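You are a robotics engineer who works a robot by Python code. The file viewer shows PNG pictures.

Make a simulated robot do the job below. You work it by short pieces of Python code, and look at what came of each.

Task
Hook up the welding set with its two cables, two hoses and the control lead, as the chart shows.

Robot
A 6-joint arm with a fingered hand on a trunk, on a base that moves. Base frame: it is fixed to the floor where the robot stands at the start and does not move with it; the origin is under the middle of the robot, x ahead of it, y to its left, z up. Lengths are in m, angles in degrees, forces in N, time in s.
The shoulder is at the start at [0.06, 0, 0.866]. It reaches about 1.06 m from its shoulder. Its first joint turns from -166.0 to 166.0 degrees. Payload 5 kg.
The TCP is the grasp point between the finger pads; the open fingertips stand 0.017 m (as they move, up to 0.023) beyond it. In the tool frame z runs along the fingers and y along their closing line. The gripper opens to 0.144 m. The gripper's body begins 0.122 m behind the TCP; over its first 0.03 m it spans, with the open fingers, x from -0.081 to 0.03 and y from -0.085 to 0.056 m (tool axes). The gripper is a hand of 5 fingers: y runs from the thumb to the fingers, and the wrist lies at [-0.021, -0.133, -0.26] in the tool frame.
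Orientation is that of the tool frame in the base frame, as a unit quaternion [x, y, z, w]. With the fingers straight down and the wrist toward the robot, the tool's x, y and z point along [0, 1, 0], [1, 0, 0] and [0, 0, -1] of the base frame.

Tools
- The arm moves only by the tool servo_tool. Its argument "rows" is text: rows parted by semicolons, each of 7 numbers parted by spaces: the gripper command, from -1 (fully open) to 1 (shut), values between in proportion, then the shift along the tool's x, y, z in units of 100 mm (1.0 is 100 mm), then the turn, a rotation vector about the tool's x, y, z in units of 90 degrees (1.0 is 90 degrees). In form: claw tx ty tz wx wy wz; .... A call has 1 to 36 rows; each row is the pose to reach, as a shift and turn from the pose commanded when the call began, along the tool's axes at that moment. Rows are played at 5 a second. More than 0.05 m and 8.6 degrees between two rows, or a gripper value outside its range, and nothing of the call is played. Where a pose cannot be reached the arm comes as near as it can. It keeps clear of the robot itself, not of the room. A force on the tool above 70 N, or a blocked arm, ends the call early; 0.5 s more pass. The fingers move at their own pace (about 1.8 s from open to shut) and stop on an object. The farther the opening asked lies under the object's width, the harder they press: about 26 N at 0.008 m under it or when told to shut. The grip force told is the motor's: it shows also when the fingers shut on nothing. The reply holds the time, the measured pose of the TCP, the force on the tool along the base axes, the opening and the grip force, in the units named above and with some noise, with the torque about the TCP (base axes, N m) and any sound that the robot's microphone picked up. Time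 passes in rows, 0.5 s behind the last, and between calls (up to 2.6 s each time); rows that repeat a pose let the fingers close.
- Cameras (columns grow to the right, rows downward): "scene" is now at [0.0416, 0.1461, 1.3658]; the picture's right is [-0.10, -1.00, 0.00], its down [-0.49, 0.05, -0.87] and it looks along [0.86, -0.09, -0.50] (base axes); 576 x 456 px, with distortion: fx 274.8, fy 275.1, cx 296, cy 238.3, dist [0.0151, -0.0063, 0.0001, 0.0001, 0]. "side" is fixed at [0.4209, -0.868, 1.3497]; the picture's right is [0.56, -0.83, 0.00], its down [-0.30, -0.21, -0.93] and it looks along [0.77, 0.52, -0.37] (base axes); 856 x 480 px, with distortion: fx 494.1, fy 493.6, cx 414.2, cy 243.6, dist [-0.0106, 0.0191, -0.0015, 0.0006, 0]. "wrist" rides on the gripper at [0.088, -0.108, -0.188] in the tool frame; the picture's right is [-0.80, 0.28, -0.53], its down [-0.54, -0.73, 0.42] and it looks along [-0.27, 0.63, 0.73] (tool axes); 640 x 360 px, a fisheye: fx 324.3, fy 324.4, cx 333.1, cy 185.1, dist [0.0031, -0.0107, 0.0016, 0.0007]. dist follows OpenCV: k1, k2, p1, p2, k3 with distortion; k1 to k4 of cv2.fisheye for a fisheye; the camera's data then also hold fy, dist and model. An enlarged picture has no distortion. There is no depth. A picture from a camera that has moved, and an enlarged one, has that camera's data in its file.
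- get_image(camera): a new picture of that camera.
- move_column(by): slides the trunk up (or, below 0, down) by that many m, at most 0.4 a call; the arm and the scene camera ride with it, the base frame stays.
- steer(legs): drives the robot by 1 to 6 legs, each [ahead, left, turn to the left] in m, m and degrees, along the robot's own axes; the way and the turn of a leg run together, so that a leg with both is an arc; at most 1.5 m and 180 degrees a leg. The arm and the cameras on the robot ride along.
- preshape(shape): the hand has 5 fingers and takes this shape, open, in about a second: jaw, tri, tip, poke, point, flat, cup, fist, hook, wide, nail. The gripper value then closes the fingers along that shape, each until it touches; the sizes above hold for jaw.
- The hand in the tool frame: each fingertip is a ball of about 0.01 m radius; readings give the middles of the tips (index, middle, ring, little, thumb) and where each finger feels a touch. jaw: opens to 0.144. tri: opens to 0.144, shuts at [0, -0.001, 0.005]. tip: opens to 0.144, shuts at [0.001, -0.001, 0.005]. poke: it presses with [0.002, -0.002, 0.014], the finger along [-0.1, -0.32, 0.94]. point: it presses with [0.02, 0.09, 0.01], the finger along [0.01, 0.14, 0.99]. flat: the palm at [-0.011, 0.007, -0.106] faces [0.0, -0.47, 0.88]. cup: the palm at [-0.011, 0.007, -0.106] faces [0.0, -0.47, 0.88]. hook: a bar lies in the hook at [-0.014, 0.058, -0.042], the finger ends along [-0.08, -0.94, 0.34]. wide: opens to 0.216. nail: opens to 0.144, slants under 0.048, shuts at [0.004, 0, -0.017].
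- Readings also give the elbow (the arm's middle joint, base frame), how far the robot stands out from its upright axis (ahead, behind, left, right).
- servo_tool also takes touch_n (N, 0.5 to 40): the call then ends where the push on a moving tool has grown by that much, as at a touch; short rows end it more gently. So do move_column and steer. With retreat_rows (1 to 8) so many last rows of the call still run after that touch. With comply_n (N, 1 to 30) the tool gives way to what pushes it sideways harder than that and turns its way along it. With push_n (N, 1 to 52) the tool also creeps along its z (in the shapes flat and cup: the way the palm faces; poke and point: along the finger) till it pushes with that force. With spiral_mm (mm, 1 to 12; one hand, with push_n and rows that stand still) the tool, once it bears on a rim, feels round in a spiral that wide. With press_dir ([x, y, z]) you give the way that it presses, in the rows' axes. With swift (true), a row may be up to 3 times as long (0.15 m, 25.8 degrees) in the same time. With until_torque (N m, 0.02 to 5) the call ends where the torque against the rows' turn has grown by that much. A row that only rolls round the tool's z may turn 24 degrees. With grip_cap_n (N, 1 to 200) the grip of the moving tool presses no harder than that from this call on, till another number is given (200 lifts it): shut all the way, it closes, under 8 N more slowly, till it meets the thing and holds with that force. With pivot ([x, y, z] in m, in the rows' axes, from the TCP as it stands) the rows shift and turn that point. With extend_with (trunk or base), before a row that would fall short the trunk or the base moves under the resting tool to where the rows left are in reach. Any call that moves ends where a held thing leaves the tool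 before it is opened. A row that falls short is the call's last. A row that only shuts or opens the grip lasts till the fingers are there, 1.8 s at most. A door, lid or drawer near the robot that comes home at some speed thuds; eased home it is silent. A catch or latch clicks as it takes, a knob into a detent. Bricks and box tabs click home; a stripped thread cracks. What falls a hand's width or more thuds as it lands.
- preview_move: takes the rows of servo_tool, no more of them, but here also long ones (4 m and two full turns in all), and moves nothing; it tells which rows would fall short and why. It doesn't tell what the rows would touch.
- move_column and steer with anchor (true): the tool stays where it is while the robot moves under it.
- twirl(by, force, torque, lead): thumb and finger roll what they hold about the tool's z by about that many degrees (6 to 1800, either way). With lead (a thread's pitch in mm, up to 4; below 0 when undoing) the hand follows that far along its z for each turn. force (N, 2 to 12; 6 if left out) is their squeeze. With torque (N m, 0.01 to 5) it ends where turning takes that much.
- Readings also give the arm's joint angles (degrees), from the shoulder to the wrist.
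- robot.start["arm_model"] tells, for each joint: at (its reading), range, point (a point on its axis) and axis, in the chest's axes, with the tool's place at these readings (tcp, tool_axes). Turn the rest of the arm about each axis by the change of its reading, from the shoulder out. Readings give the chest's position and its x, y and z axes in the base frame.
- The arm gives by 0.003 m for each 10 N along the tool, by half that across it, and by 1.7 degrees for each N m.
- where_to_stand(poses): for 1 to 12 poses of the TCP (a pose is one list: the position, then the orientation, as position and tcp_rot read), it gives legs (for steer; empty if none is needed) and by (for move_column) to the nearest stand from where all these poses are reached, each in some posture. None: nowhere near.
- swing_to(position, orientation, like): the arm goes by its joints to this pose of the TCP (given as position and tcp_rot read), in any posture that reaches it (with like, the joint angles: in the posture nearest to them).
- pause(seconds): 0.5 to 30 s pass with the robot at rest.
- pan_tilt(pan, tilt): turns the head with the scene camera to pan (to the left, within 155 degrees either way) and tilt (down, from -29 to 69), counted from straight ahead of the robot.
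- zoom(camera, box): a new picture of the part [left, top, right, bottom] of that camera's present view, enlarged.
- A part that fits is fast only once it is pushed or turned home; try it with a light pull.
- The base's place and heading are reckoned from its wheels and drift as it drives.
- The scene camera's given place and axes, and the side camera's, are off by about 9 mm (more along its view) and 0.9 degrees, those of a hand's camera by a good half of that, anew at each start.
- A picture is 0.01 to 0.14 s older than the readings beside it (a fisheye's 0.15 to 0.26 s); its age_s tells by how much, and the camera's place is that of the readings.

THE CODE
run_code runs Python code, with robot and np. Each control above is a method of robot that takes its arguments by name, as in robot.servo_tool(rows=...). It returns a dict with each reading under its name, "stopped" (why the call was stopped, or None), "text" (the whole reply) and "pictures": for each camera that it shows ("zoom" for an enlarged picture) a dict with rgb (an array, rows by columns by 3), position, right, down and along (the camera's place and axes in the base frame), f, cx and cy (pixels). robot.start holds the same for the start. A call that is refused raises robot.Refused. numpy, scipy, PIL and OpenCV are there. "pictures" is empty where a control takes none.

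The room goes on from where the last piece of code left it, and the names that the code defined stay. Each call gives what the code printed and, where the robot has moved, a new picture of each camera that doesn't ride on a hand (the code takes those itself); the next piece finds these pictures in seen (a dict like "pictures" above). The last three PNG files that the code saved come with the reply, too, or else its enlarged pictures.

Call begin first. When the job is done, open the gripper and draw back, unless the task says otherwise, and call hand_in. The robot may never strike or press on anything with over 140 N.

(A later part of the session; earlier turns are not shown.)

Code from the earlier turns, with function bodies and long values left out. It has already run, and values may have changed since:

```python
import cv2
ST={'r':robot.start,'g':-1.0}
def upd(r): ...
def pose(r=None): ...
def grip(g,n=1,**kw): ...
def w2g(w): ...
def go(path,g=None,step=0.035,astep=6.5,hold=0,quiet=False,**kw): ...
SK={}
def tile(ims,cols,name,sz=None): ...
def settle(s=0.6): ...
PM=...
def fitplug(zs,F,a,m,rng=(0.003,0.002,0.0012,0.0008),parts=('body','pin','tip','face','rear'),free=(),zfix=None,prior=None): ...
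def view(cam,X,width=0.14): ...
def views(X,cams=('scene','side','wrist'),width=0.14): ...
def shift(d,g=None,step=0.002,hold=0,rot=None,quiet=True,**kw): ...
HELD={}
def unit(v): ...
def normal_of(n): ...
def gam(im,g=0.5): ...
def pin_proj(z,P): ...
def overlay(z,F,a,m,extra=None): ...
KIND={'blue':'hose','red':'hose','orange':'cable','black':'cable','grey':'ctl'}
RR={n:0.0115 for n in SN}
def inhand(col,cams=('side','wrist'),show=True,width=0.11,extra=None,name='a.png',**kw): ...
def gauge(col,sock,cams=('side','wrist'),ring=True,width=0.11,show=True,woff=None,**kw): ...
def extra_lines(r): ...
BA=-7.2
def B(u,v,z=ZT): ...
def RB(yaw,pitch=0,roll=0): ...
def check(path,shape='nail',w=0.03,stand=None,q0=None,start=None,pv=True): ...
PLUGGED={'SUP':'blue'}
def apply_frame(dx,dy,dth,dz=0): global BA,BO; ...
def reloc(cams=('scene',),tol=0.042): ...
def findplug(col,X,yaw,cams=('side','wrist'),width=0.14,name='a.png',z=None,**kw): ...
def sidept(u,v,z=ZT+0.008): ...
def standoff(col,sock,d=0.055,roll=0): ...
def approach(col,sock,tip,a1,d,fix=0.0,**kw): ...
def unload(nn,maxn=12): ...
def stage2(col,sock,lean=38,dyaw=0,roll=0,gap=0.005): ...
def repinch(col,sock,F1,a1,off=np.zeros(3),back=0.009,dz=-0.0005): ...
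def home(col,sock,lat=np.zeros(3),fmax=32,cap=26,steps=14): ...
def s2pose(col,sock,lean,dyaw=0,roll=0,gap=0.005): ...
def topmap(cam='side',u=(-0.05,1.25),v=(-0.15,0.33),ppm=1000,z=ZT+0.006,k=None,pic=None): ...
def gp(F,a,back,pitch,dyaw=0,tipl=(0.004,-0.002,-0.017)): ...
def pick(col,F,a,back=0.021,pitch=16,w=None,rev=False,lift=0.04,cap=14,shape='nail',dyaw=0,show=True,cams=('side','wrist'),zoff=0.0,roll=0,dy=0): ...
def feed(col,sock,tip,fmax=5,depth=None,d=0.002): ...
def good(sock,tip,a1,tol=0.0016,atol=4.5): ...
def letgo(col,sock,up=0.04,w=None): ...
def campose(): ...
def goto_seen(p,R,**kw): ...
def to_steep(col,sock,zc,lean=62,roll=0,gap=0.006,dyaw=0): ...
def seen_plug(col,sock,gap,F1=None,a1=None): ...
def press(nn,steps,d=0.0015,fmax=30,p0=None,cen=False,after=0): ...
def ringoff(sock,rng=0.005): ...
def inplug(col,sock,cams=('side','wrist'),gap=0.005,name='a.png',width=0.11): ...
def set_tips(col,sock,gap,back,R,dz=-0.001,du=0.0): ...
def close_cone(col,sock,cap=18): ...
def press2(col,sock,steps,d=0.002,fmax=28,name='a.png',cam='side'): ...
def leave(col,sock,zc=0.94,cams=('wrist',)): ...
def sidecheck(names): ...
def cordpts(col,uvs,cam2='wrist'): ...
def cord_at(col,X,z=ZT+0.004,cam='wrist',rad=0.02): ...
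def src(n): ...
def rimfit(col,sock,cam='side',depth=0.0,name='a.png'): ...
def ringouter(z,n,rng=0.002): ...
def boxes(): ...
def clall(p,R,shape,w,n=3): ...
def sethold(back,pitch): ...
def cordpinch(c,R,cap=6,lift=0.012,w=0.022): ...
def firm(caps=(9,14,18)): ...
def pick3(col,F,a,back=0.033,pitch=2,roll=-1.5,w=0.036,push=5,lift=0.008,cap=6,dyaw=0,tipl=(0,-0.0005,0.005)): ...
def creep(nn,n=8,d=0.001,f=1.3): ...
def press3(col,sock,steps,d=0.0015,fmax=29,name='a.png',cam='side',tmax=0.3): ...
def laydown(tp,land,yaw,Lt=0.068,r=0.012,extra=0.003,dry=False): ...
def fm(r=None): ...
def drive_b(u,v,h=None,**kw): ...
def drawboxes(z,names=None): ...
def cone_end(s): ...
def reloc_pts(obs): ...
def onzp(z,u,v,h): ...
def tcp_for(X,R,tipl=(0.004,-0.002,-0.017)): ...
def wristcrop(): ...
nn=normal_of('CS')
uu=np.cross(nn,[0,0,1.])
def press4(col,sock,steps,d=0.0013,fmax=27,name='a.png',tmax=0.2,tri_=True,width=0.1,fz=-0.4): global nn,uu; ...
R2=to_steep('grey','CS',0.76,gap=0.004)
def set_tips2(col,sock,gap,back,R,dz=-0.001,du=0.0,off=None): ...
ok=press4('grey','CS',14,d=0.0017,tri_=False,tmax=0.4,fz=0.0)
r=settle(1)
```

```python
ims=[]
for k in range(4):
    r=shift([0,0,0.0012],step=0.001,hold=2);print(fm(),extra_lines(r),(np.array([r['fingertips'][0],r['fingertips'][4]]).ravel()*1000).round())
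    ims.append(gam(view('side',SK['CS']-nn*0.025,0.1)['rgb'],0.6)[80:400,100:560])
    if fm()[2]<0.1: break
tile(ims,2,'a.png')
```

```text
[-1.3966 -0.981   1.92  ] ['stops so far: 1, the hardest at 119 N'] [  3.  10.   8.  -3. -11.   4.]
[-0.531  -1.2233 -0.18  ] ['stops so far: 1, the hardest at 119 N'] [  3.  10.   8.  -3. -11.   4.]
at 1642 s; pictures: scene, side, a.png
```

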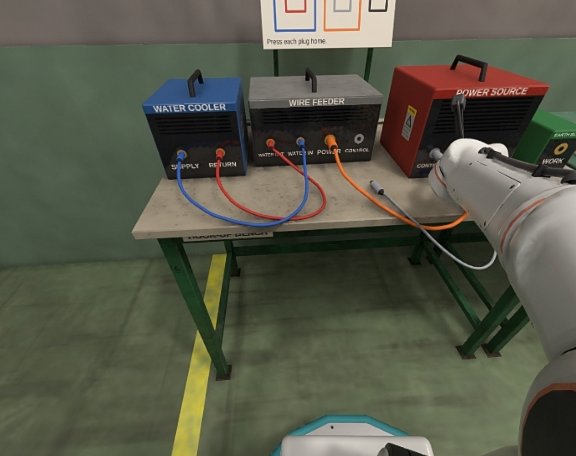

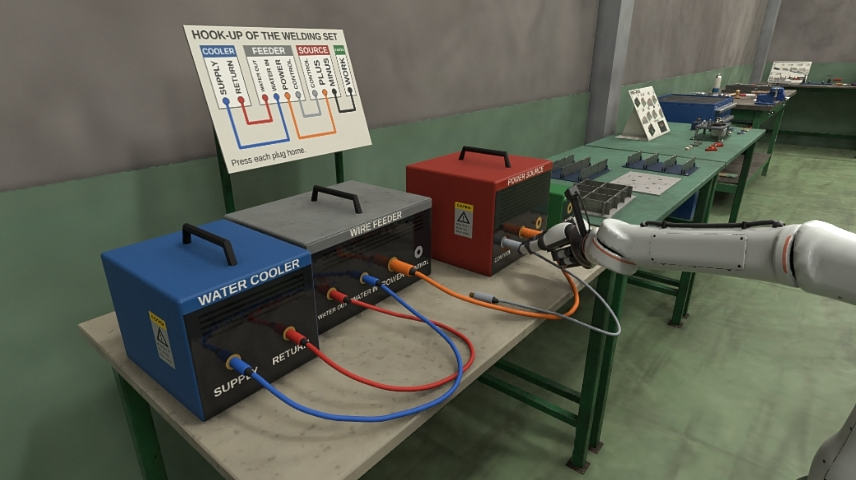

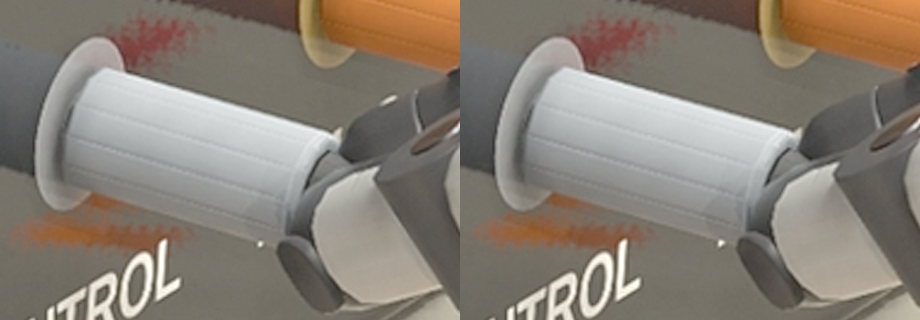

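```python
ims=[]
def crop(sock): return np.ascontiguousarray(gam(view('side',SK[sock]-nn*0.012,0.06)['rgb'],0.6)[40:440,60:590])
im=crop('CS');cv2.putText(im,'start',(5,25),0,0.8,(255,255,0),2);ims.append(im)
r=shift([0,0,0.001],step=0.001,hold=2);print(fm())
for k in range(7):
    f=fm()
    if abs(f[0])>0.6 or abs(f[2]+0.3)>0.7: shift(uu*np.clip(f[0]*0.0005,-0.0007,0.0007)+np.array([0,0,np.clip((f[2]+0.3)*0.0004,-0.0006,0.0006)]),step=0.001,hold=1)
    sn=press(nn,1,d=0.0015);f=fm()
    im=crop('CS');cv2.putText(im,'%.0f N'%-f[1],(5,25),0,0.8,(255,255,0),2);ims.append(im)
    if sn or -f[1]>13.5: break
tile([ims[0]]+ims[1:][-5:],3,'a.png')
```

```text
[ 0.148  1.349 -0.14 ]
0:(0 0.0 1) T [0.01, 0.04, -0.01] tips [  2  10   7  -4 -10   4]
1:(-2 -5.7 2) T [-0.02, 0.02, 0.02] tips [ 2 10  7 -4 -9  3]
1:(-2 -8.7 0) T [-0.04, -0.01, -0.03] tips [ 2 10  7 -4 -9  3]
0:(-1 -11.4 -0) T [-0.07, 0.01, -0.06] tips [ 2 10  7 -4 -9  3]
1:(-0 -16.0 -0) T [-0.12, 0.01, -0.06] tips [ 2 10  7 -4 -9  3]
at 1651 s; pictures: scene, side, a.png
```

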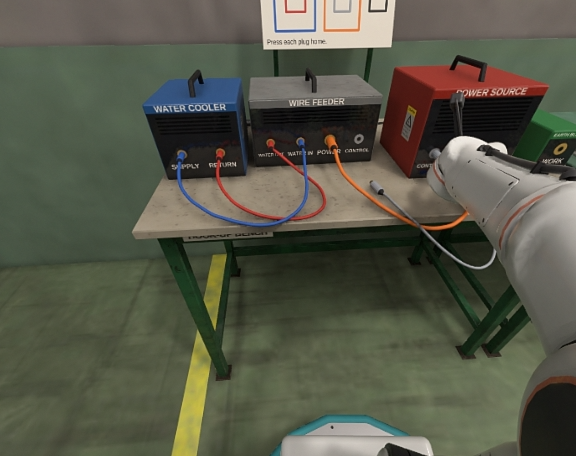

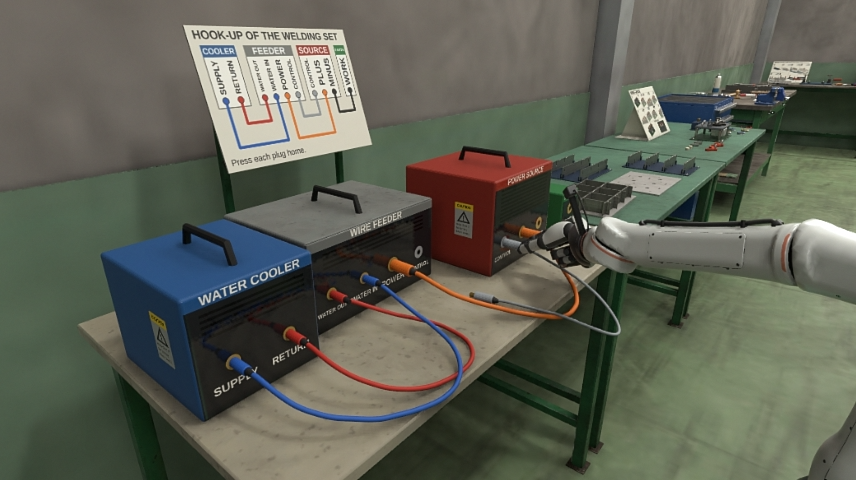

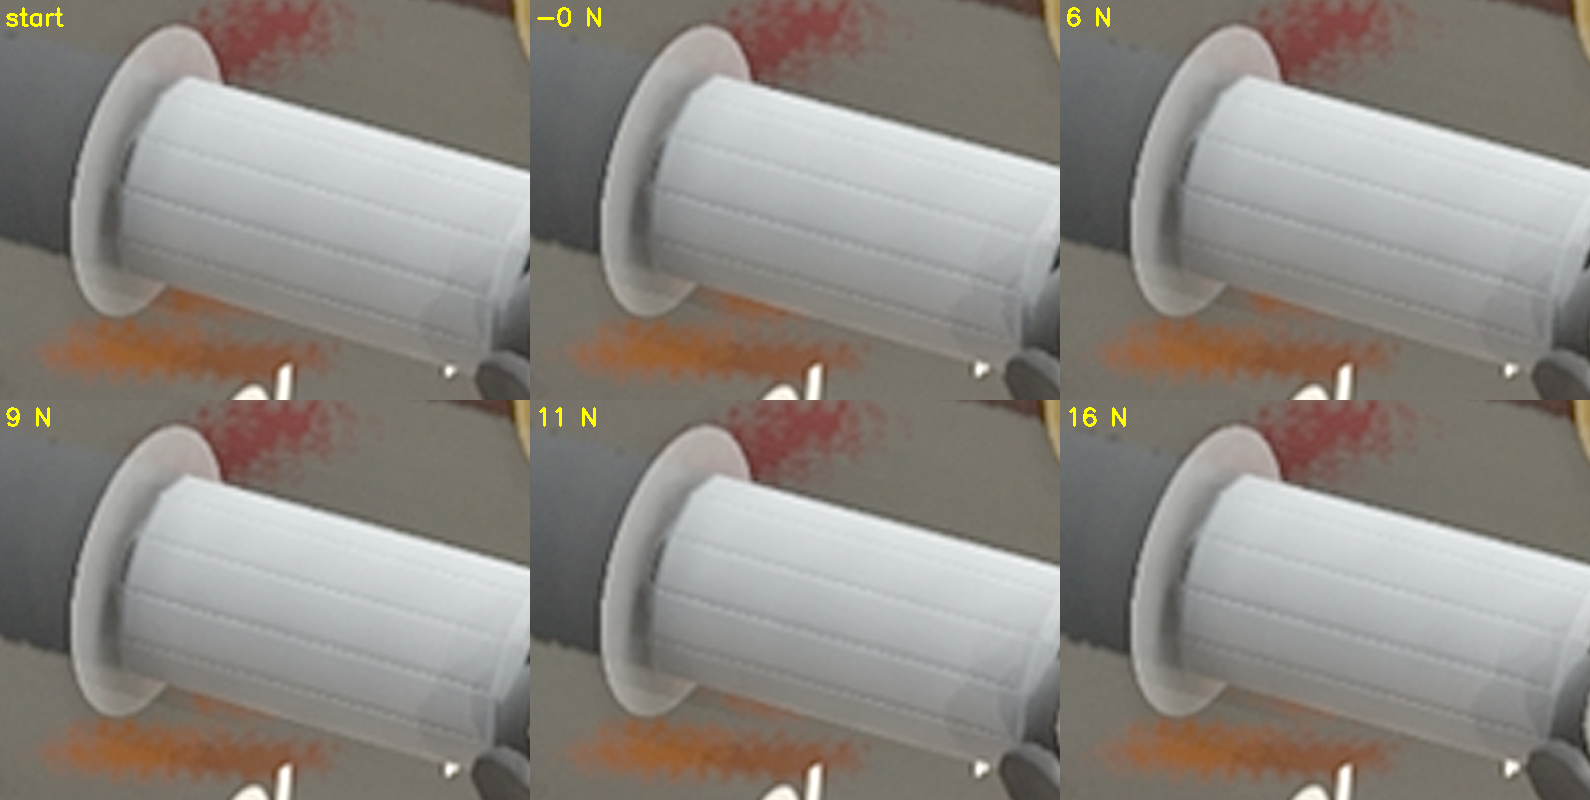

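```python
unload(nn);print(fm())
def gapview(s,cam='side',width=0.05):
    m=PM[KIND[PLUGGED[s]]];n_=normal_of(s);z=view(cam,SK[s]-n_*0.006,width);off,sc=ringouter(z,s,0.003);d=unit(SK[s]-z['position']);C=SK[s]+off
    im=np.ascontiguousarray(gam(z['rgb'],0.6)).copy();u_=np.cross(n_,[0,0,1.])
    for u in z['ring']: cv2.circle(im,(int(round(u[0])),int(round(u[1]))),1,(255,0,255),-1)
    for g,c in((0,(255,0,0)),(0.002,(0,200,0)),(0.004,(0,0,255))):
        for th in np.radians(np.arange(0,360,8)):
            nr=u_*np.cos(th)+np.array([0,0,np.sin(th)])
            if nr@d<0:
                u=pin_proj(z,C-n_*g+nr*m['r']);cv2.circle(im,(int(round(u[0])),int(round(u[1]))),1,c,-1)
    cv2.putText(im,s,(105,25),0,0.8,(255,255,0),2);return im[:,100:520]
for s_ in ('SUP','RET','WOUT','WIN'): print(RR[s_],end=' ')
tile([gapview(s) for s in ('CS','PLUS','POW','WIN','RET','SUP')],3,'a.png')
```

```text
[ 0.3072 -0.7251  0.63  ]
0.0115 0.0115 0.0115 0.0115
at 1652 s; pictures: scene, side, a.png
```

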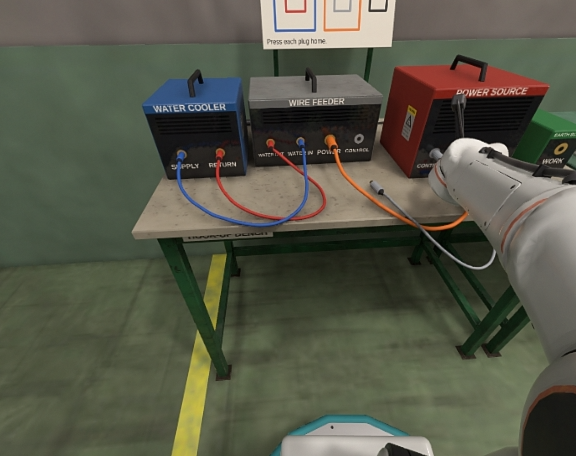

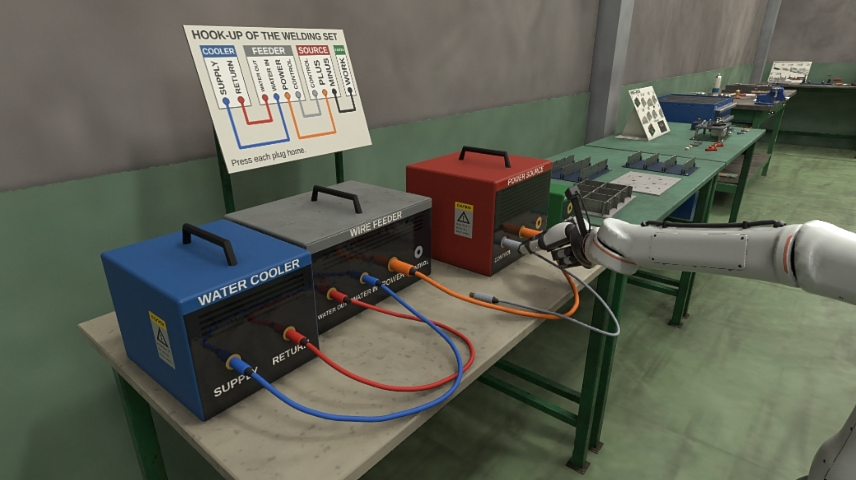

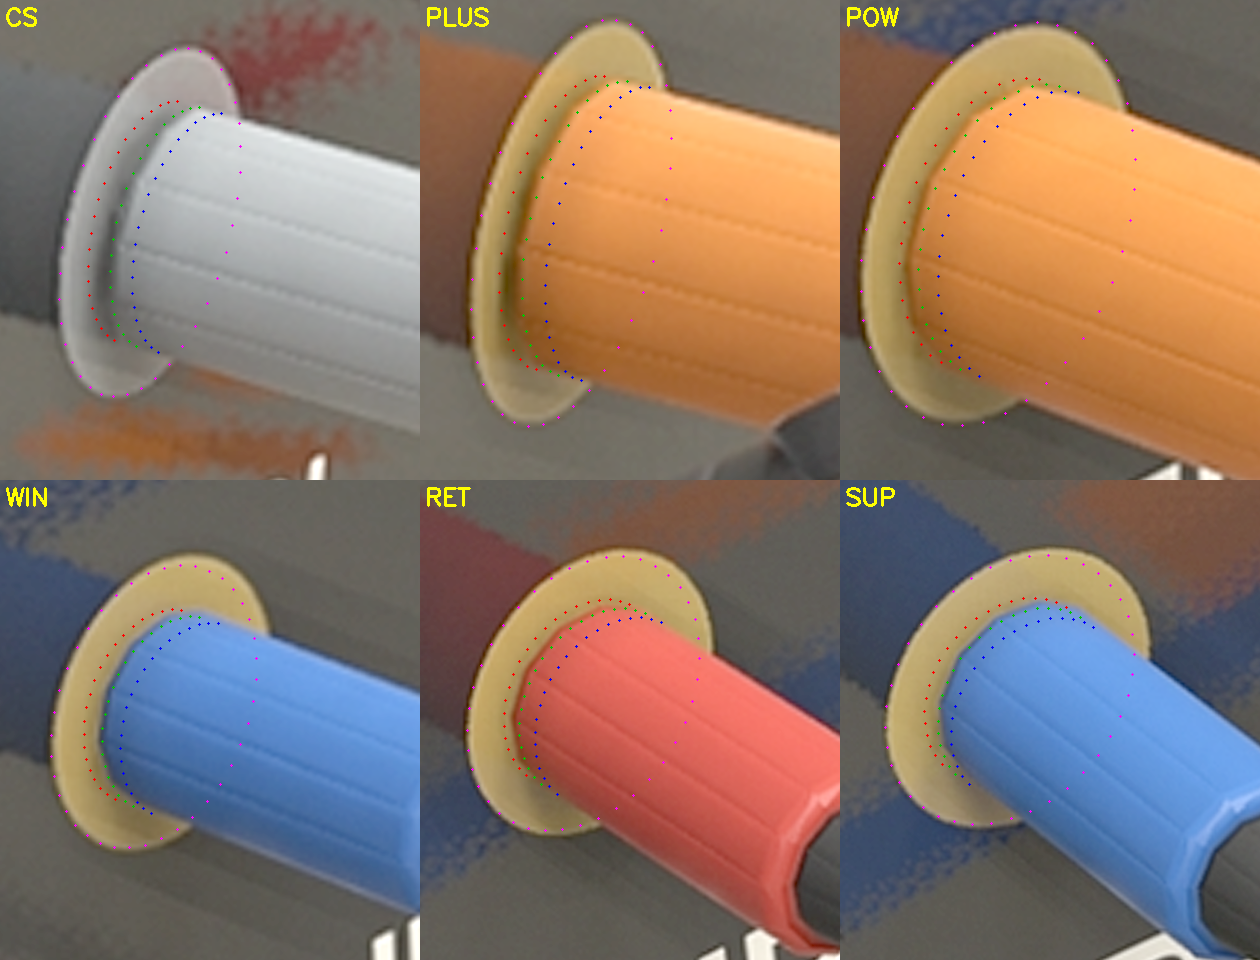

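```python
r=shift(-nn*0.002,step=0.001,hold=1);r=grip(w2g(0.032),4,grip_cap_n=200);r=settle();print(fm(),r['fingertips'])
r=shift(-nn*0.02+[0,0,0.04],step=0.008);settle(1)
off,sc=ringoff('CS');print(off,sc)
zs=views(SK['CS']-nn*0.025,('side','wrist'),0.1)
for z in zs:
    if z['cam']=='wrist': z['position']=z['position']-off
F2,a2,m2,q=fitplug(zs,SK['CS']-nn*0.0026,nn,PM['ctl'],rng=(0.002,0.0012,0.0008),parts=('body','rear','cone','cend','face'))
f_=lambda X:(np.array([X@uu,X@nn,X[2]])*1000).round(1)
print('face',f_(F2-SK['CS']),'rear',f_(F2-a2*0.042-SK['CS']),q)
tile([overlay(z,F2,a2,PM['ctl']) for z in zs]+[gapview('CS'),gapview('CS','wrist')],2,'a.png')
```

```text
[-0.0842 -0.0679 -0.18  ] [[0.0011, 0.0258, 0.0061], [-0.0124, -0.0055, -0.0671], [-0.0352, -0.0103, -0.0792], [-0.051, -0.0106, -0.0881], [0.0007, -0.0274, 0.0042]]
[-0.0005 -0.0037  0.    ] 0.21
face [ 0.5 -0.4 -0.6] rear [  0.3 -42.4  -2.2] (94, 0.7553191489361702)
at 1658 s; pictures: scene, side, a.png
```

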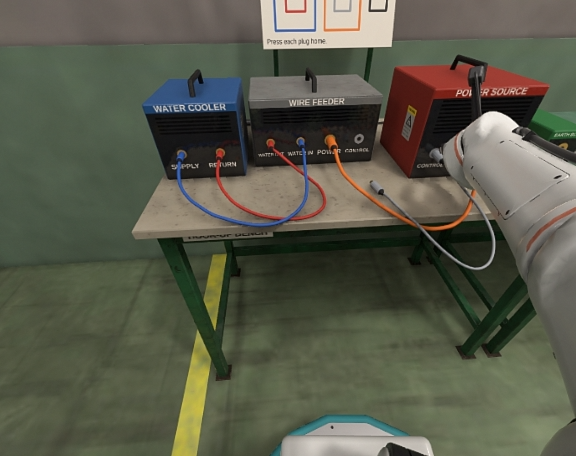

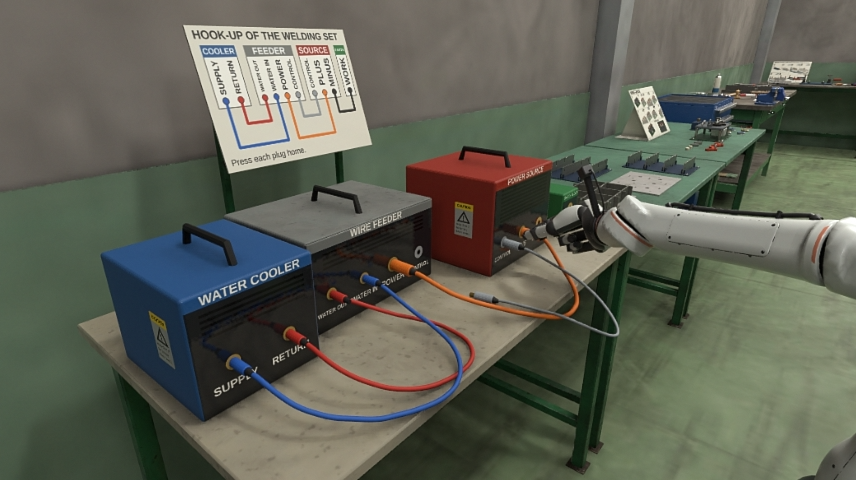

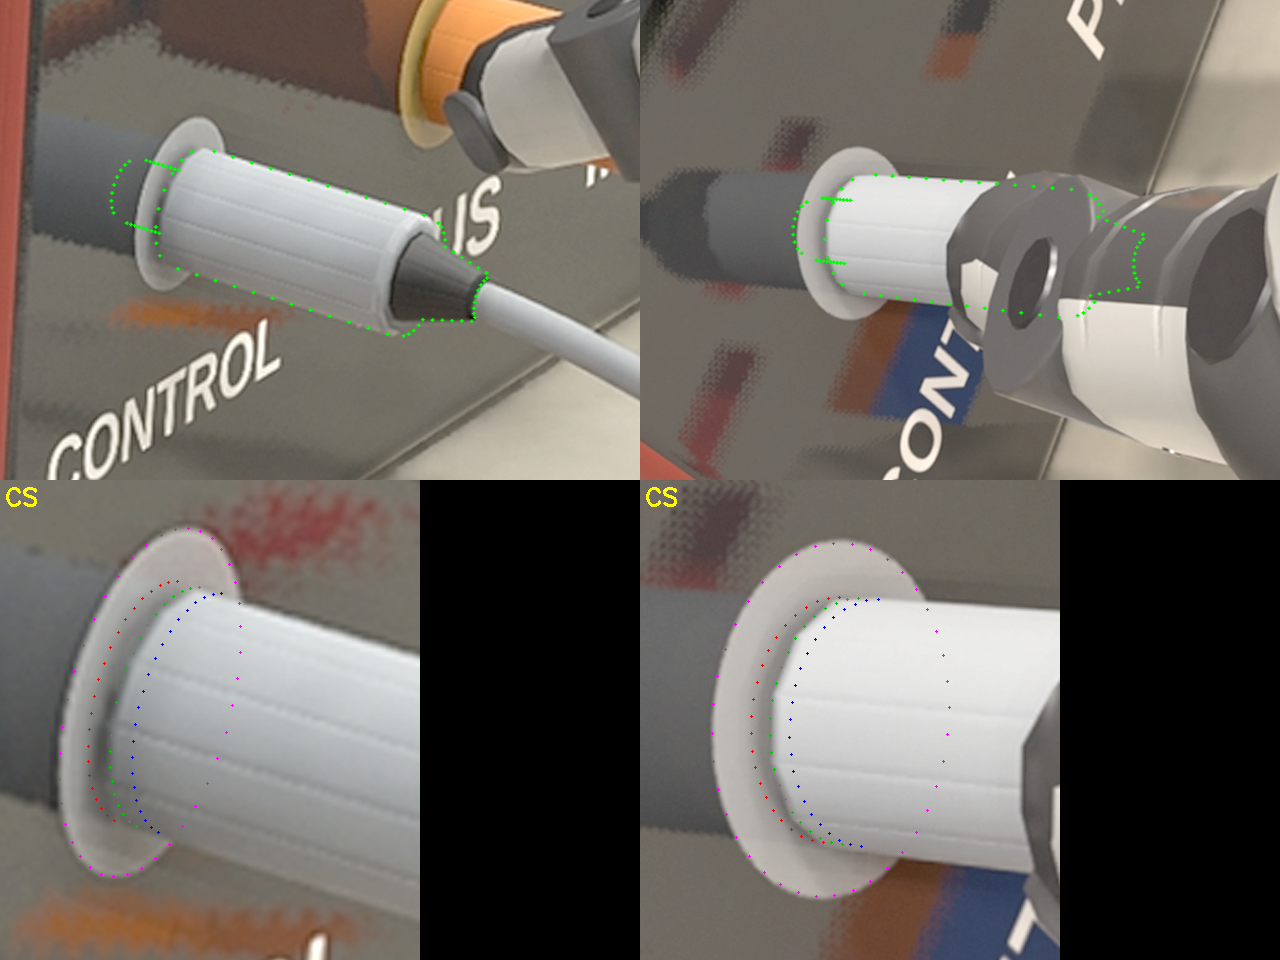

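```python
shift(nn*0.012+[0,0,-0.02],step=0.006);settle(1);off,sc=ringoff('CS');print(off,sc)
set_tips2('grey','CS',0.001,0.0125,R2,dz=-0.002,du=-0.001,off=off)
close_cone('grey','CS',cap=7)
ims=[gapview('CS')]
for k in range(10):
    f=fm()
    if abs(f[0])>0.6 or abs(f[2]+0.2)>0.7: shift(uu*np.clip(f[0]*0.0005,-0.0008,0.0008)+np.array([0,0,np.clip((f[2]+0.2)*0.0004,-0.0006,0.0006)]),step=0.001,hold=1)
    sn=press(nn,1,d=0.0016);f=fm()
    im=gapview('CS');cv2.putText(im,'%.0f N'%-f[1],(5,55),0,0.8,(255,255,0),2);ims.append(im)
    t=np.array(ST['r']['fingertips'])
    if sn or -f[1]>18 or abs(t[0,0]-t[4,0])>0.006: break
unload(nn)
tile([ims[0]]+ims[1:][-5:],3,'a.png')
```

```text
[-0.001  -0.0037  0.    ] 0.21
tcp-target [0.5 0.3 0.4]
closed F -1.0 -3.2 0.3 7.0 [  2  13   6   0 -11   5] None
0:(-0 -5.5 0) T [0.01, -0.01, -0.01] tips [  1  11   8   0 -11   5]
1:(0 -8.3 -0) T [-0.05, -0.02, 0.02] tips [  1  11   8   0 -11   5]
-1:(0 -11.1 0) T [-0.01, -0.02, 0.04] tips [  1  12   7   0 -11   5]
2:(-0 -12.5 -0) T [-0.02, 0.0, -0.01] tips [  1  12   7  -1 -10   6]
2:(-0 -14.5 -0) T [-0.03, 0.01, -0.01] tips [  1  12   7  -1 -10   5]
-0:(-0 -17.2 -0) T [-0.11, 0.01, -0.05] tips [ 1 12  7 -2 -9  5]
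1:(0 -18.1 -0) T [-0.07, -0.01, -0.02] tips [ 1 12  8 -2 -9  5]
at 1676 s; pictures: scene, side, a.png
```

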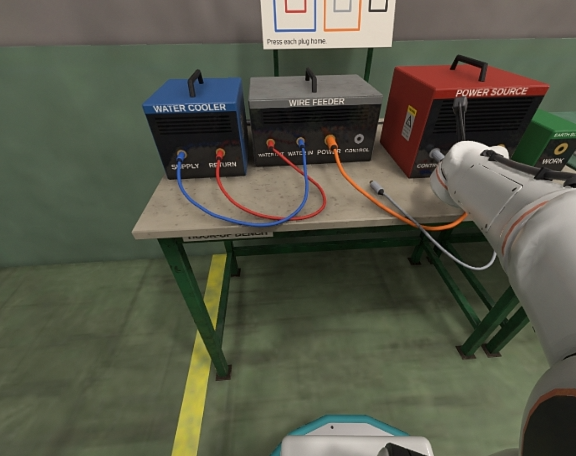

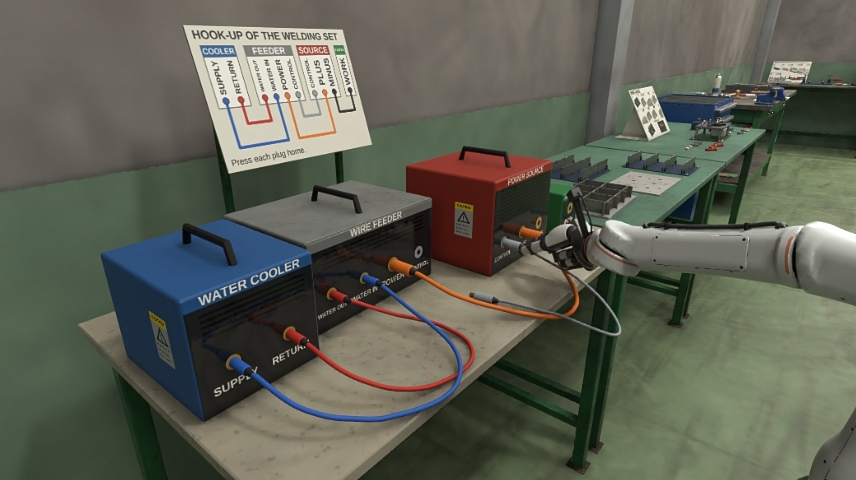

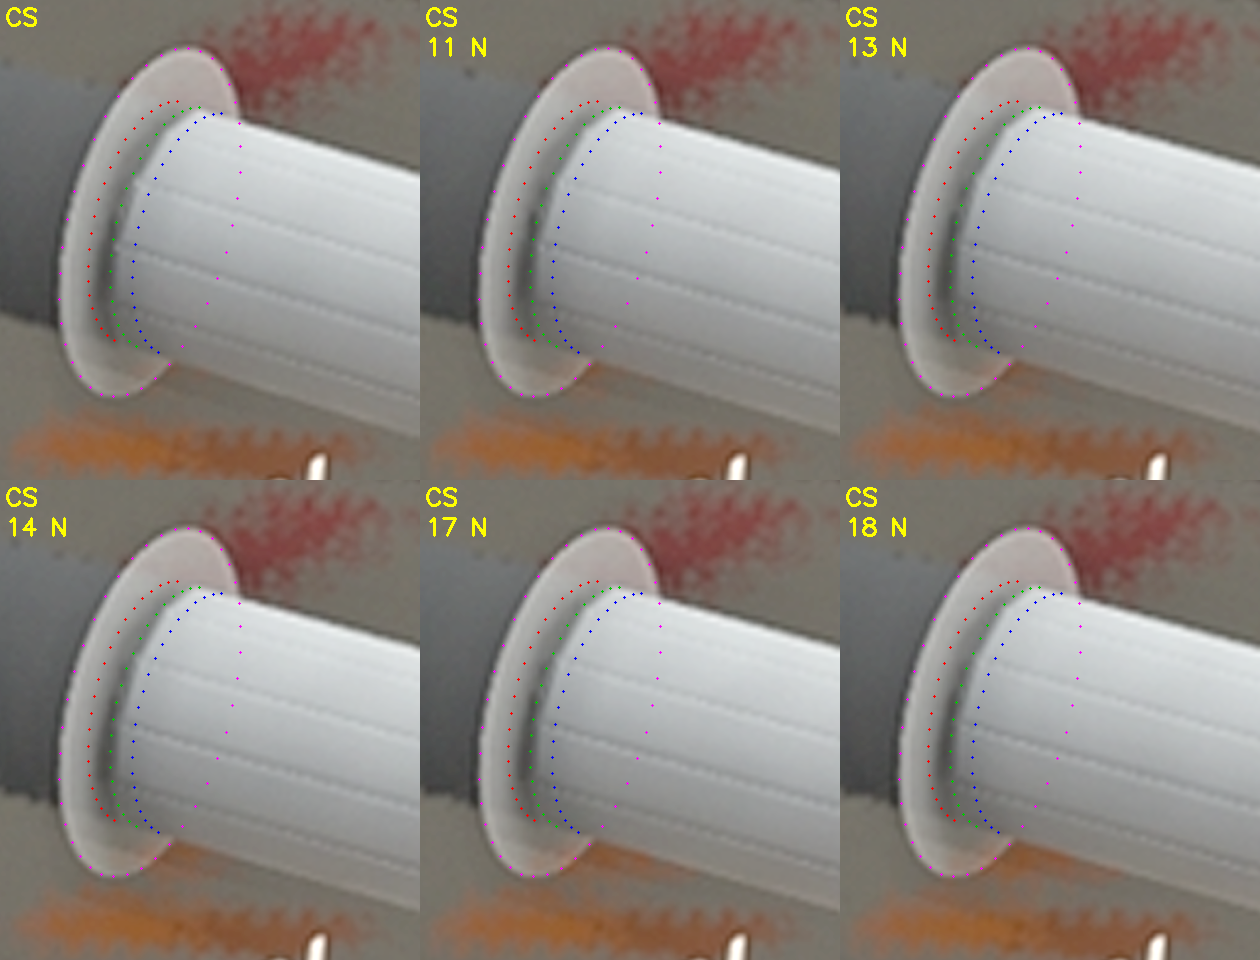

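```python
leave('grey','CS')
upd(robot.preshape(shape='tri'));grip(w2g(0.031),3);settle();ST['cmd']=pose()
F,a=findplug('grey',B(0.615,0.128,0),108,cams=('side','scene'),name='b.png',dp=0.008,da=10)
pg,Rg=gp(F,a,0.026,5,tipl=(0,-0.0005,0.005))
path=[(B(0.68,0.07,1.0),RB(98,30)),(pg+[0,0,0.075],Rg)];check(path+[(pg,Rg)],'tri',0.031)
go(path,step=0.015,astep=4,quiet=True,touch_n=6);settle(1)
F,a=findplug('grey',F-a*0.021,np.degrees(np.arctan2(a[1],a[0]))-BA,flat=False,width=0.12)
```

```text
[1.1183, -1.0903, 0.8939] None
grey [0.5835 0.1402 0.8603] yaw 101.6 pitch 0.6 (array([0.29, 0.12]), array([-0.1, -0.5]))
[0.68 0.07 1.  ] [  8. -10. 110. -50.  53.  83.] min|j6| 22 maxj4 124 (0.072, 'index', 'cord CS') 
[0.589 0.114 0.942] [ -6.  11.  89. -62.  85.  66.] min|j6| 61 maxj4 106 (0.06, 'index', 'source') 
[0.589 0.114 0.867] [ -6.  13.  97. -61.  75.  77.] min|j6| 75 maxj4 97 (0.062, 'curled', 'table') 
every row is in reach
grey [0.5852 0.1371 0.8615] yaw 101.4 pitch 0.3 (array([0.28, 0.37]), array([-3.5,  0.9]))
at 1697 s; pictures: scene, side, b.png, a.png
```

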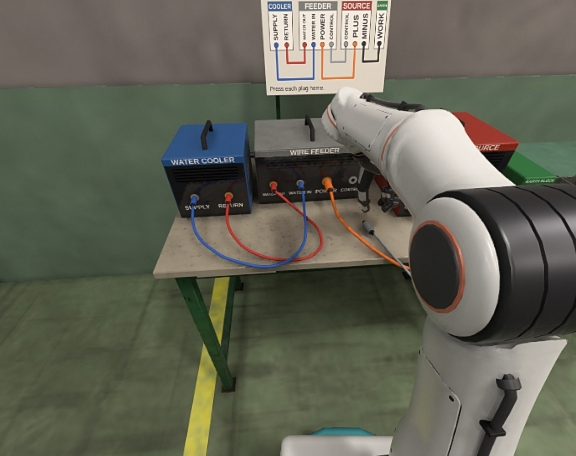

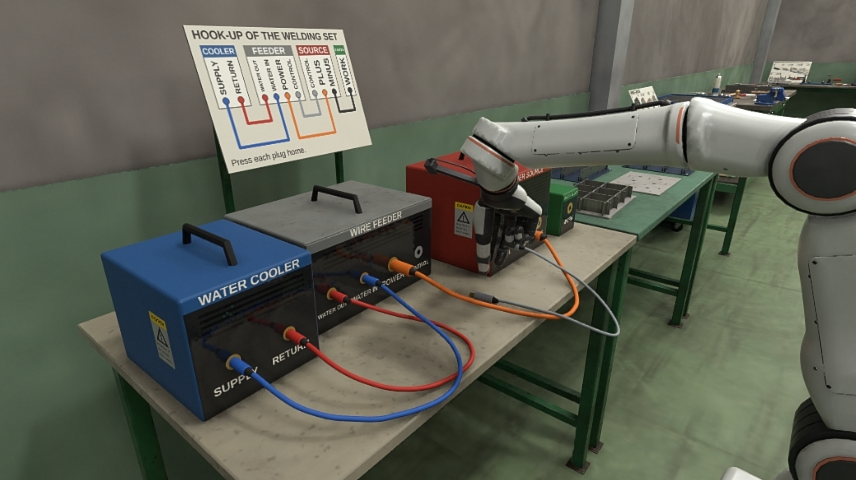

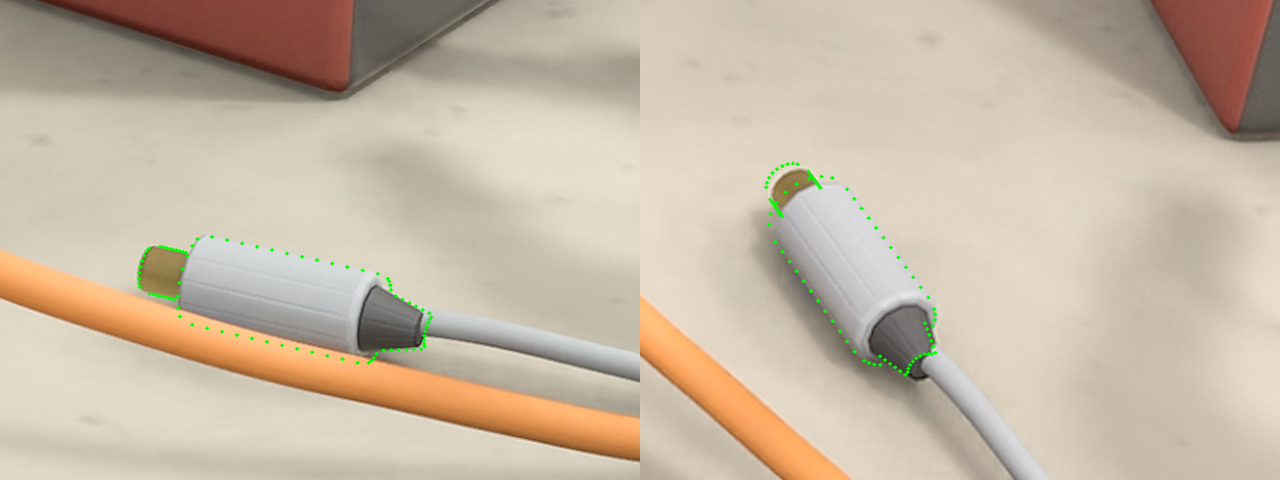

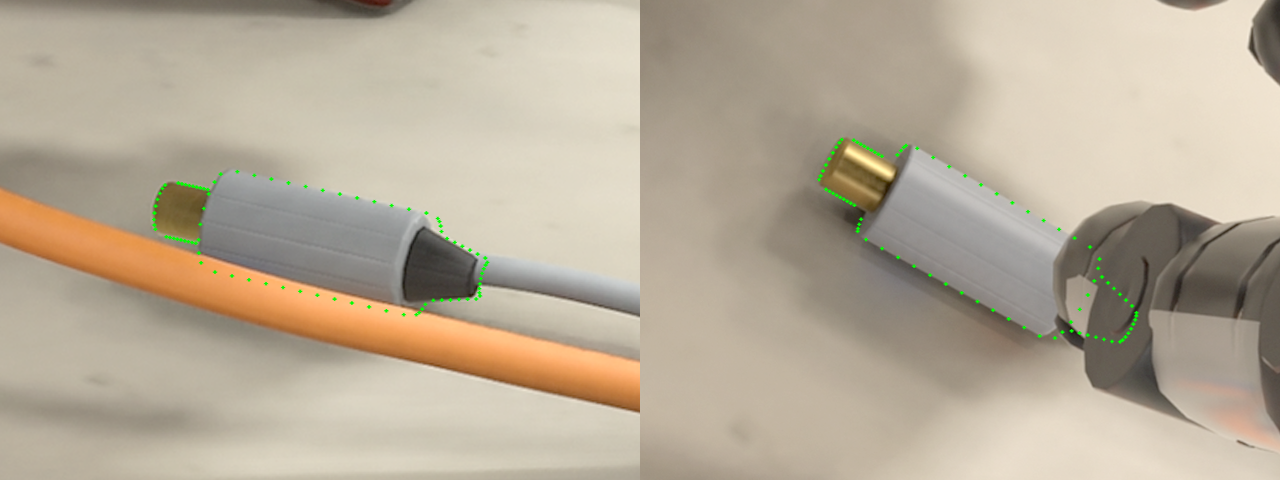

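```python
import inspect
zs=views(np.array(F)-a*0.02,('side','wrist','scene'),0.2)
tile([gam(z['rgb'],0.7) for z in zs],2,'a.png')
```

```text
at 1697 s; pictures: a.png
```

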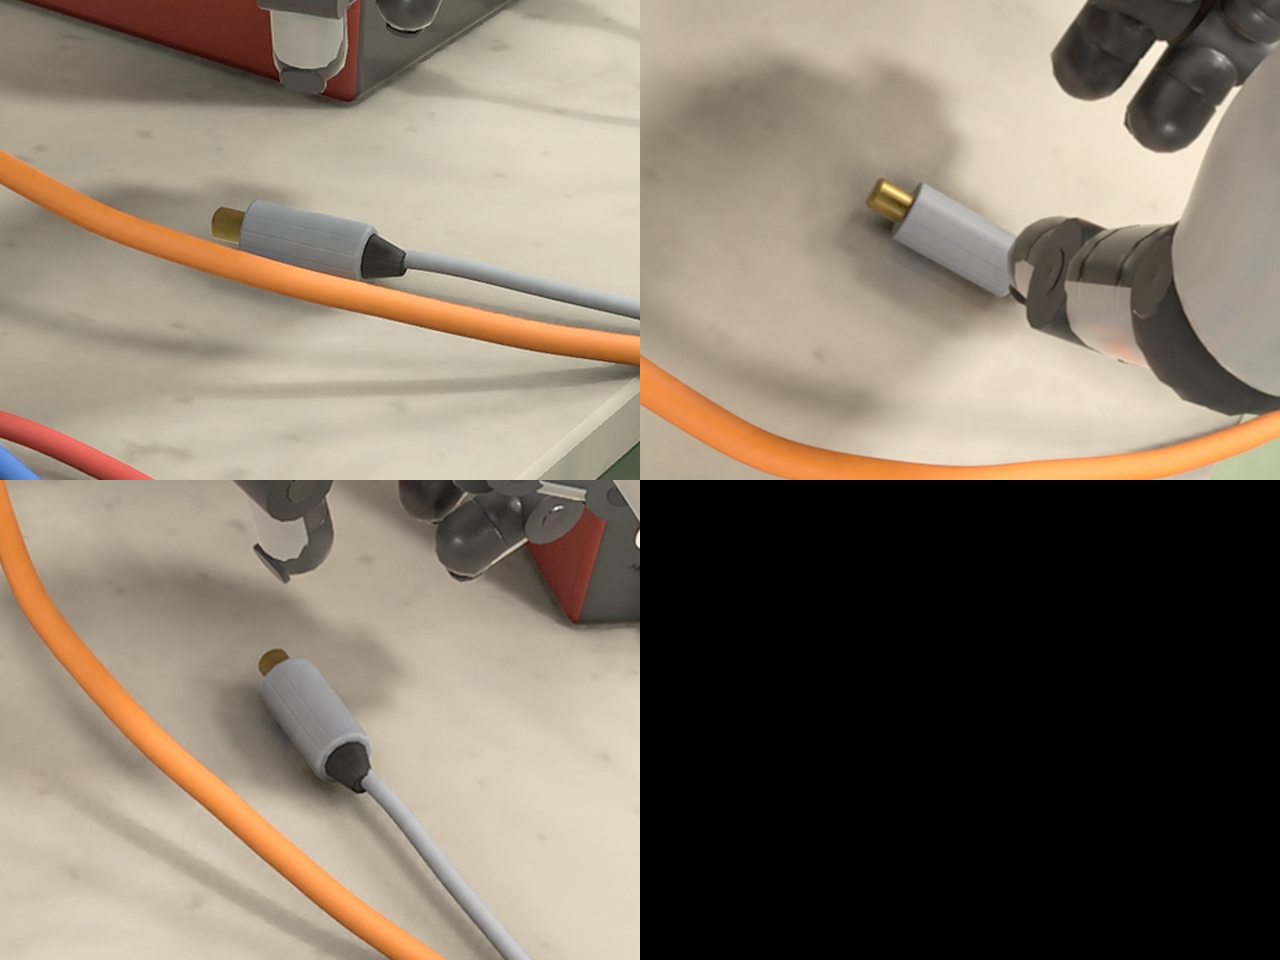

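```python
ok=pick3('grey',F,a,back=0.026,pitch=4,roll=-1,w=0.031,push=7,lift=0.005,cap=6)
print(ok)
if ok:
    firm((10,15))
    F1,a1=inhand('grey',show=False)
    tile(HELD['ims']+[HELD['i0']],2,'a.png')
```

```text
err [ 1.4582  1.0661 -0.8958] [ 0.35  0.01 -0.23]
down to 1.0 mm [-0.01, 0.19, 0.28] None
shut 0.0128 5.6 [[0.0117, 0.0092, 0.0072], [-0.0138, 0.0102, 0.0103], None, None, [0.0007, -0.0129, 0.0083]] [[0.0116, 0.017, 0.0056], [-0.0113, 0.0161, 0.0057], [-0.0351, -0.0097, -0.0865], [-0.0516, -0.0102, -0.0952], [0.0006, -0.0193, 0.0051]] [-0.7, -0.7, 5.0] 1.1042344712581809
lifted 0.0129 5.8 [-0.39, 0.1, -0.23] [[0.0127, 0.0087, 0.0071], [-0.0117, 0.009, 0.0079], None, None, [-0.0003, -0.0098, 0.0061]]
True
10 0.0126 9.9 [[0.0117, 0.0092, 0.0062], [-0.0125, 0.009, 0.0069], None, None, [-0.0001, -0.0102, 0.0058]]
15 0.0115 14.9 [[0.0126, 0.0097, 0.0073], [-0.0119, 0.0085, 0.0073], None, None, [-0.0002, -0.0102, 0.0066]]
in hand [0.0261 0.0005 0.0079] [0.9949 0.0324 0.0953] world [ 1.2992 -0.435   0.8627] yaw 93.6 pitch -1.4 (array([0.29, 0.36]), array([-3.1,  1.4]))
at 1710 s; pictures: scene, side, a.png
```

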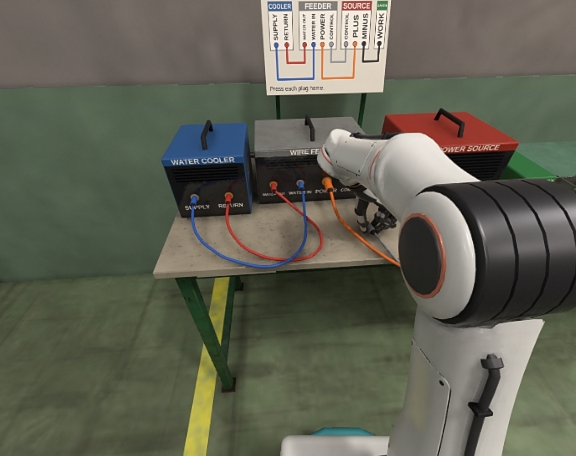

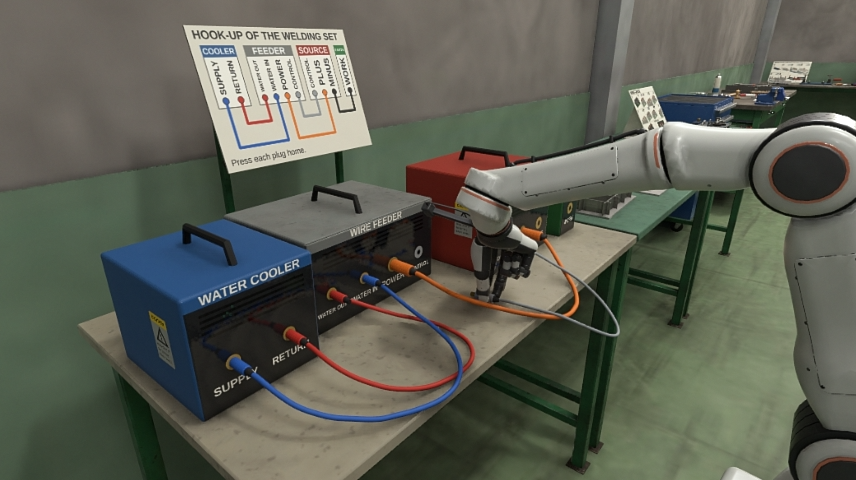

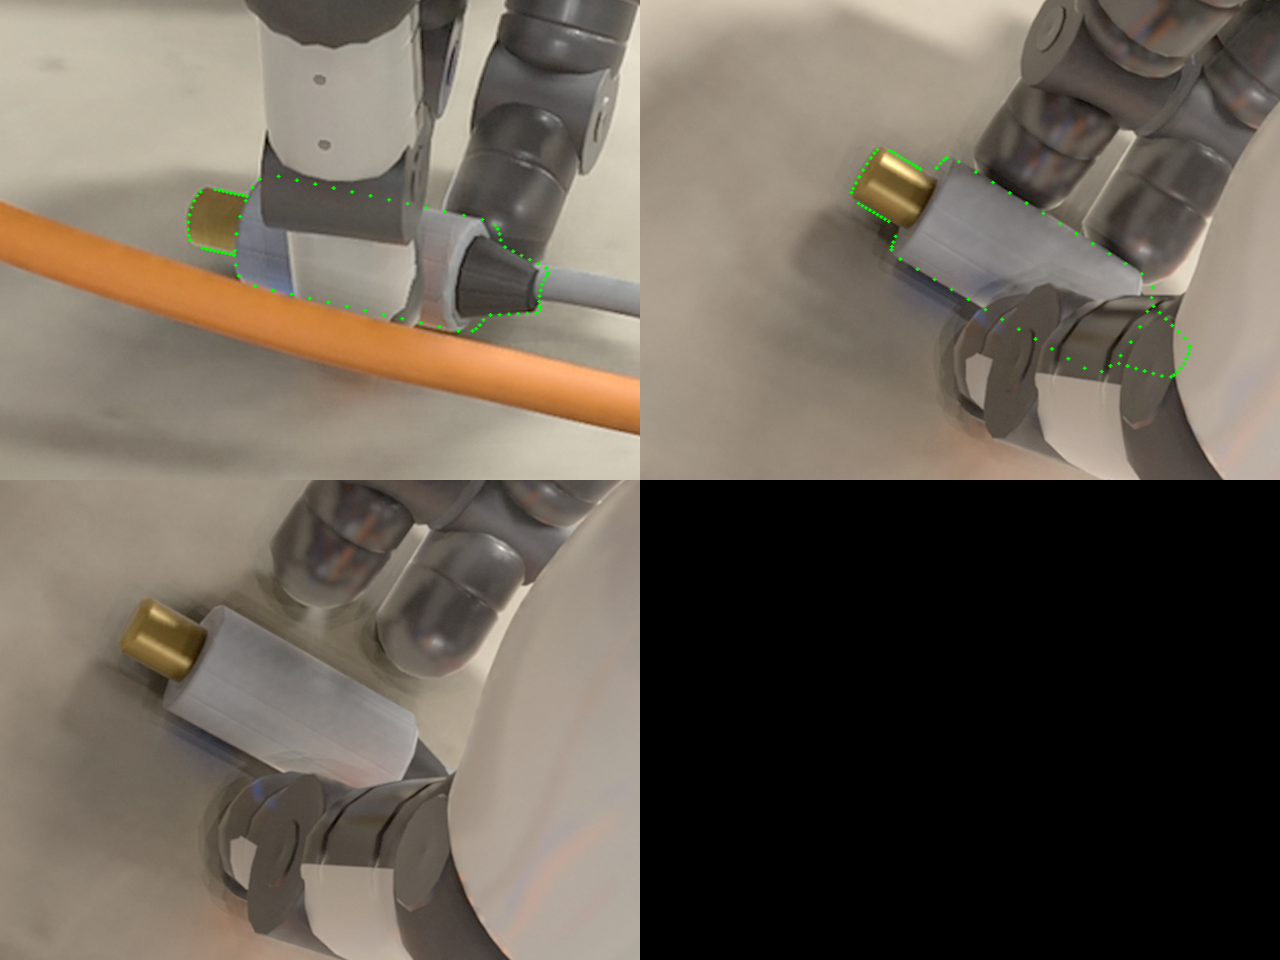

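```python
for roll in (0,10,15,20,25):
    print('roll',roll)
    check([standoff('grey','CF',0.05,roll),standoff('grey','CF',-0.008,roll)],'tri',0.019)
```

```text
roll 0
[0.577 0.199 0.931] [ -8.  29.  66. -67.  98.  66.] min|j6| 82 maxj4 90 (0.039, 'thumb', 'cord POW') 
[0.576 0.257 0.931] [ -8.  43.  44. -71. 107.  57.] min|j6| 102 maxj4 56 (0.003, 'index', 'feeder') 
every row is in reach
roll 10
[0.578 0.199 0.931] [ -4.  29.  63. -57.  98.  60.] min|j6| 81 maxj4 89 (0.044, 'knuckle', 'source') 
[0.577 0.257 0.931] [ -4.  44.  39. -61. 109.  52.] min|j6| 102 maxj4 53 (0.003, 'index', 'feeder') 
every row is in reach
roll 15
[0.578 0.199 0.93 ] [ -2.  30.  61. -52.  98.  57.] min|j6| 81 maxj4 89 (0.034, 'knuckle', 'source') 
[0.577 0.257 0.93 ] [ -2.  45.  36. -57. 110.  49.] min|j6| 103 maxj4 51 (0.003, 'index', 'feeder') 
every row is in reach
roll 20
[0.579 0.199 0.93 ] [  1.  31.  59. -47.  99.  54.] min|j6| 81 maxj4 89 (0.025, 'knuckle', 'source') 
[0.577 0.257 0.93 ] [  0.  47.  33. -53. 113.  46.] min|j6| 104 maxj4 49 (0.003, 'index', 'feeder') 
every row is in reach
roll 25
[0.579 0.199 0.93 ] [  3.  31.  58. -42. 100.  51.] min|j6| 80 maxj4 88 (0.016, 'knuckle', 'source') 
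[0.578 0.257 0.93 ] [  2.  48.  30. -49. 115.  43.] min|j6| 106 maxj4 47 (0.003, 'index', 'feeder') 
every row is in reach
at 1710 s; pictures: scene, side
```

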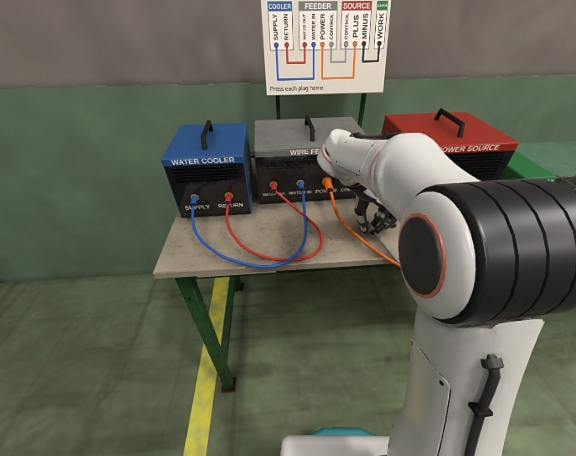

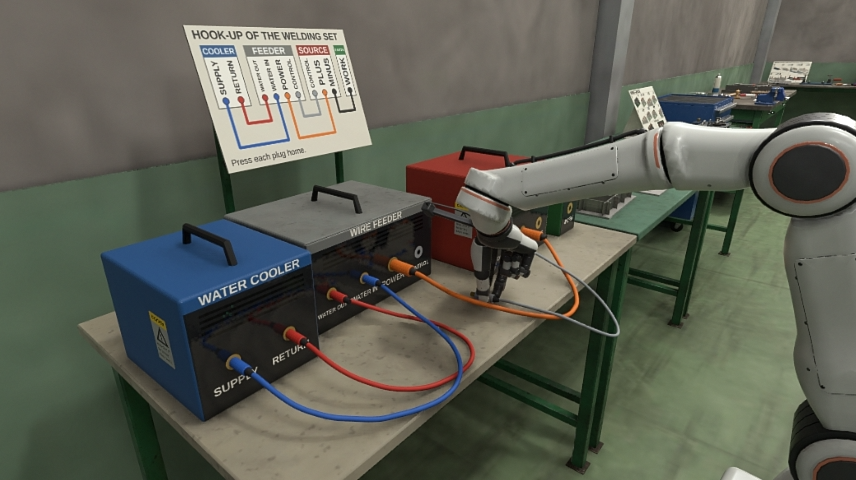

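```python
col,sock='grey','CF';nn=normal_of(sock);uu=np.cross(nn,[0,0,1.])
p,R=pose()
so=standoff(col,sock,0.045,15)
for dd in (0.045,-0.008): print(clall(*standoff(col,sock,dd,15),'tri',0.019,n=5))
r=go([(p+[0,0,0.03],R),(so[0]-nn*0.03,so[1]),so],step=0.008,astep=2.5,touch_n=8,quiet=True);print(r['stopped'],r['grasp_force'],r.get('touch'))
settle(1)
tip,a1=gauge(col,sock,width=0.13)
```

```text
[(34, 'knuckle', 'source'), (52, 'thumb', 'cord POW'), (54, 'thumb', 'plug POW'), (56, 'index', 'feeder'), (62, 'index', 'table')]
[(3, 'index', 'feeder'), (33, 'palm', 'source'), (44, 'thumb', 'plug POW'), (54, 'thumb', 'cord POW'), (62, 'index', 'table')]
None 15.2 [[0.0117, 0.0092, 0.0073], [-0.0116, 0.0078, 0.0073], None, None, [-0.0019, -0.0107, 0.0067]]
ring [-0.1 -4.1 -0.3] 0.33
tip-socket (right,in,up) mm [  1.3 -41.6  -1.4] yaw err -0.6 pitch -0.7 hand [0.0239 0.0013 0.0107] [0.9936 0.0506 0.1013] (array([0.23, 0.31]), array([-0.5,  0.3]))
at 1716 s; pictures: scene, side, a.png
```

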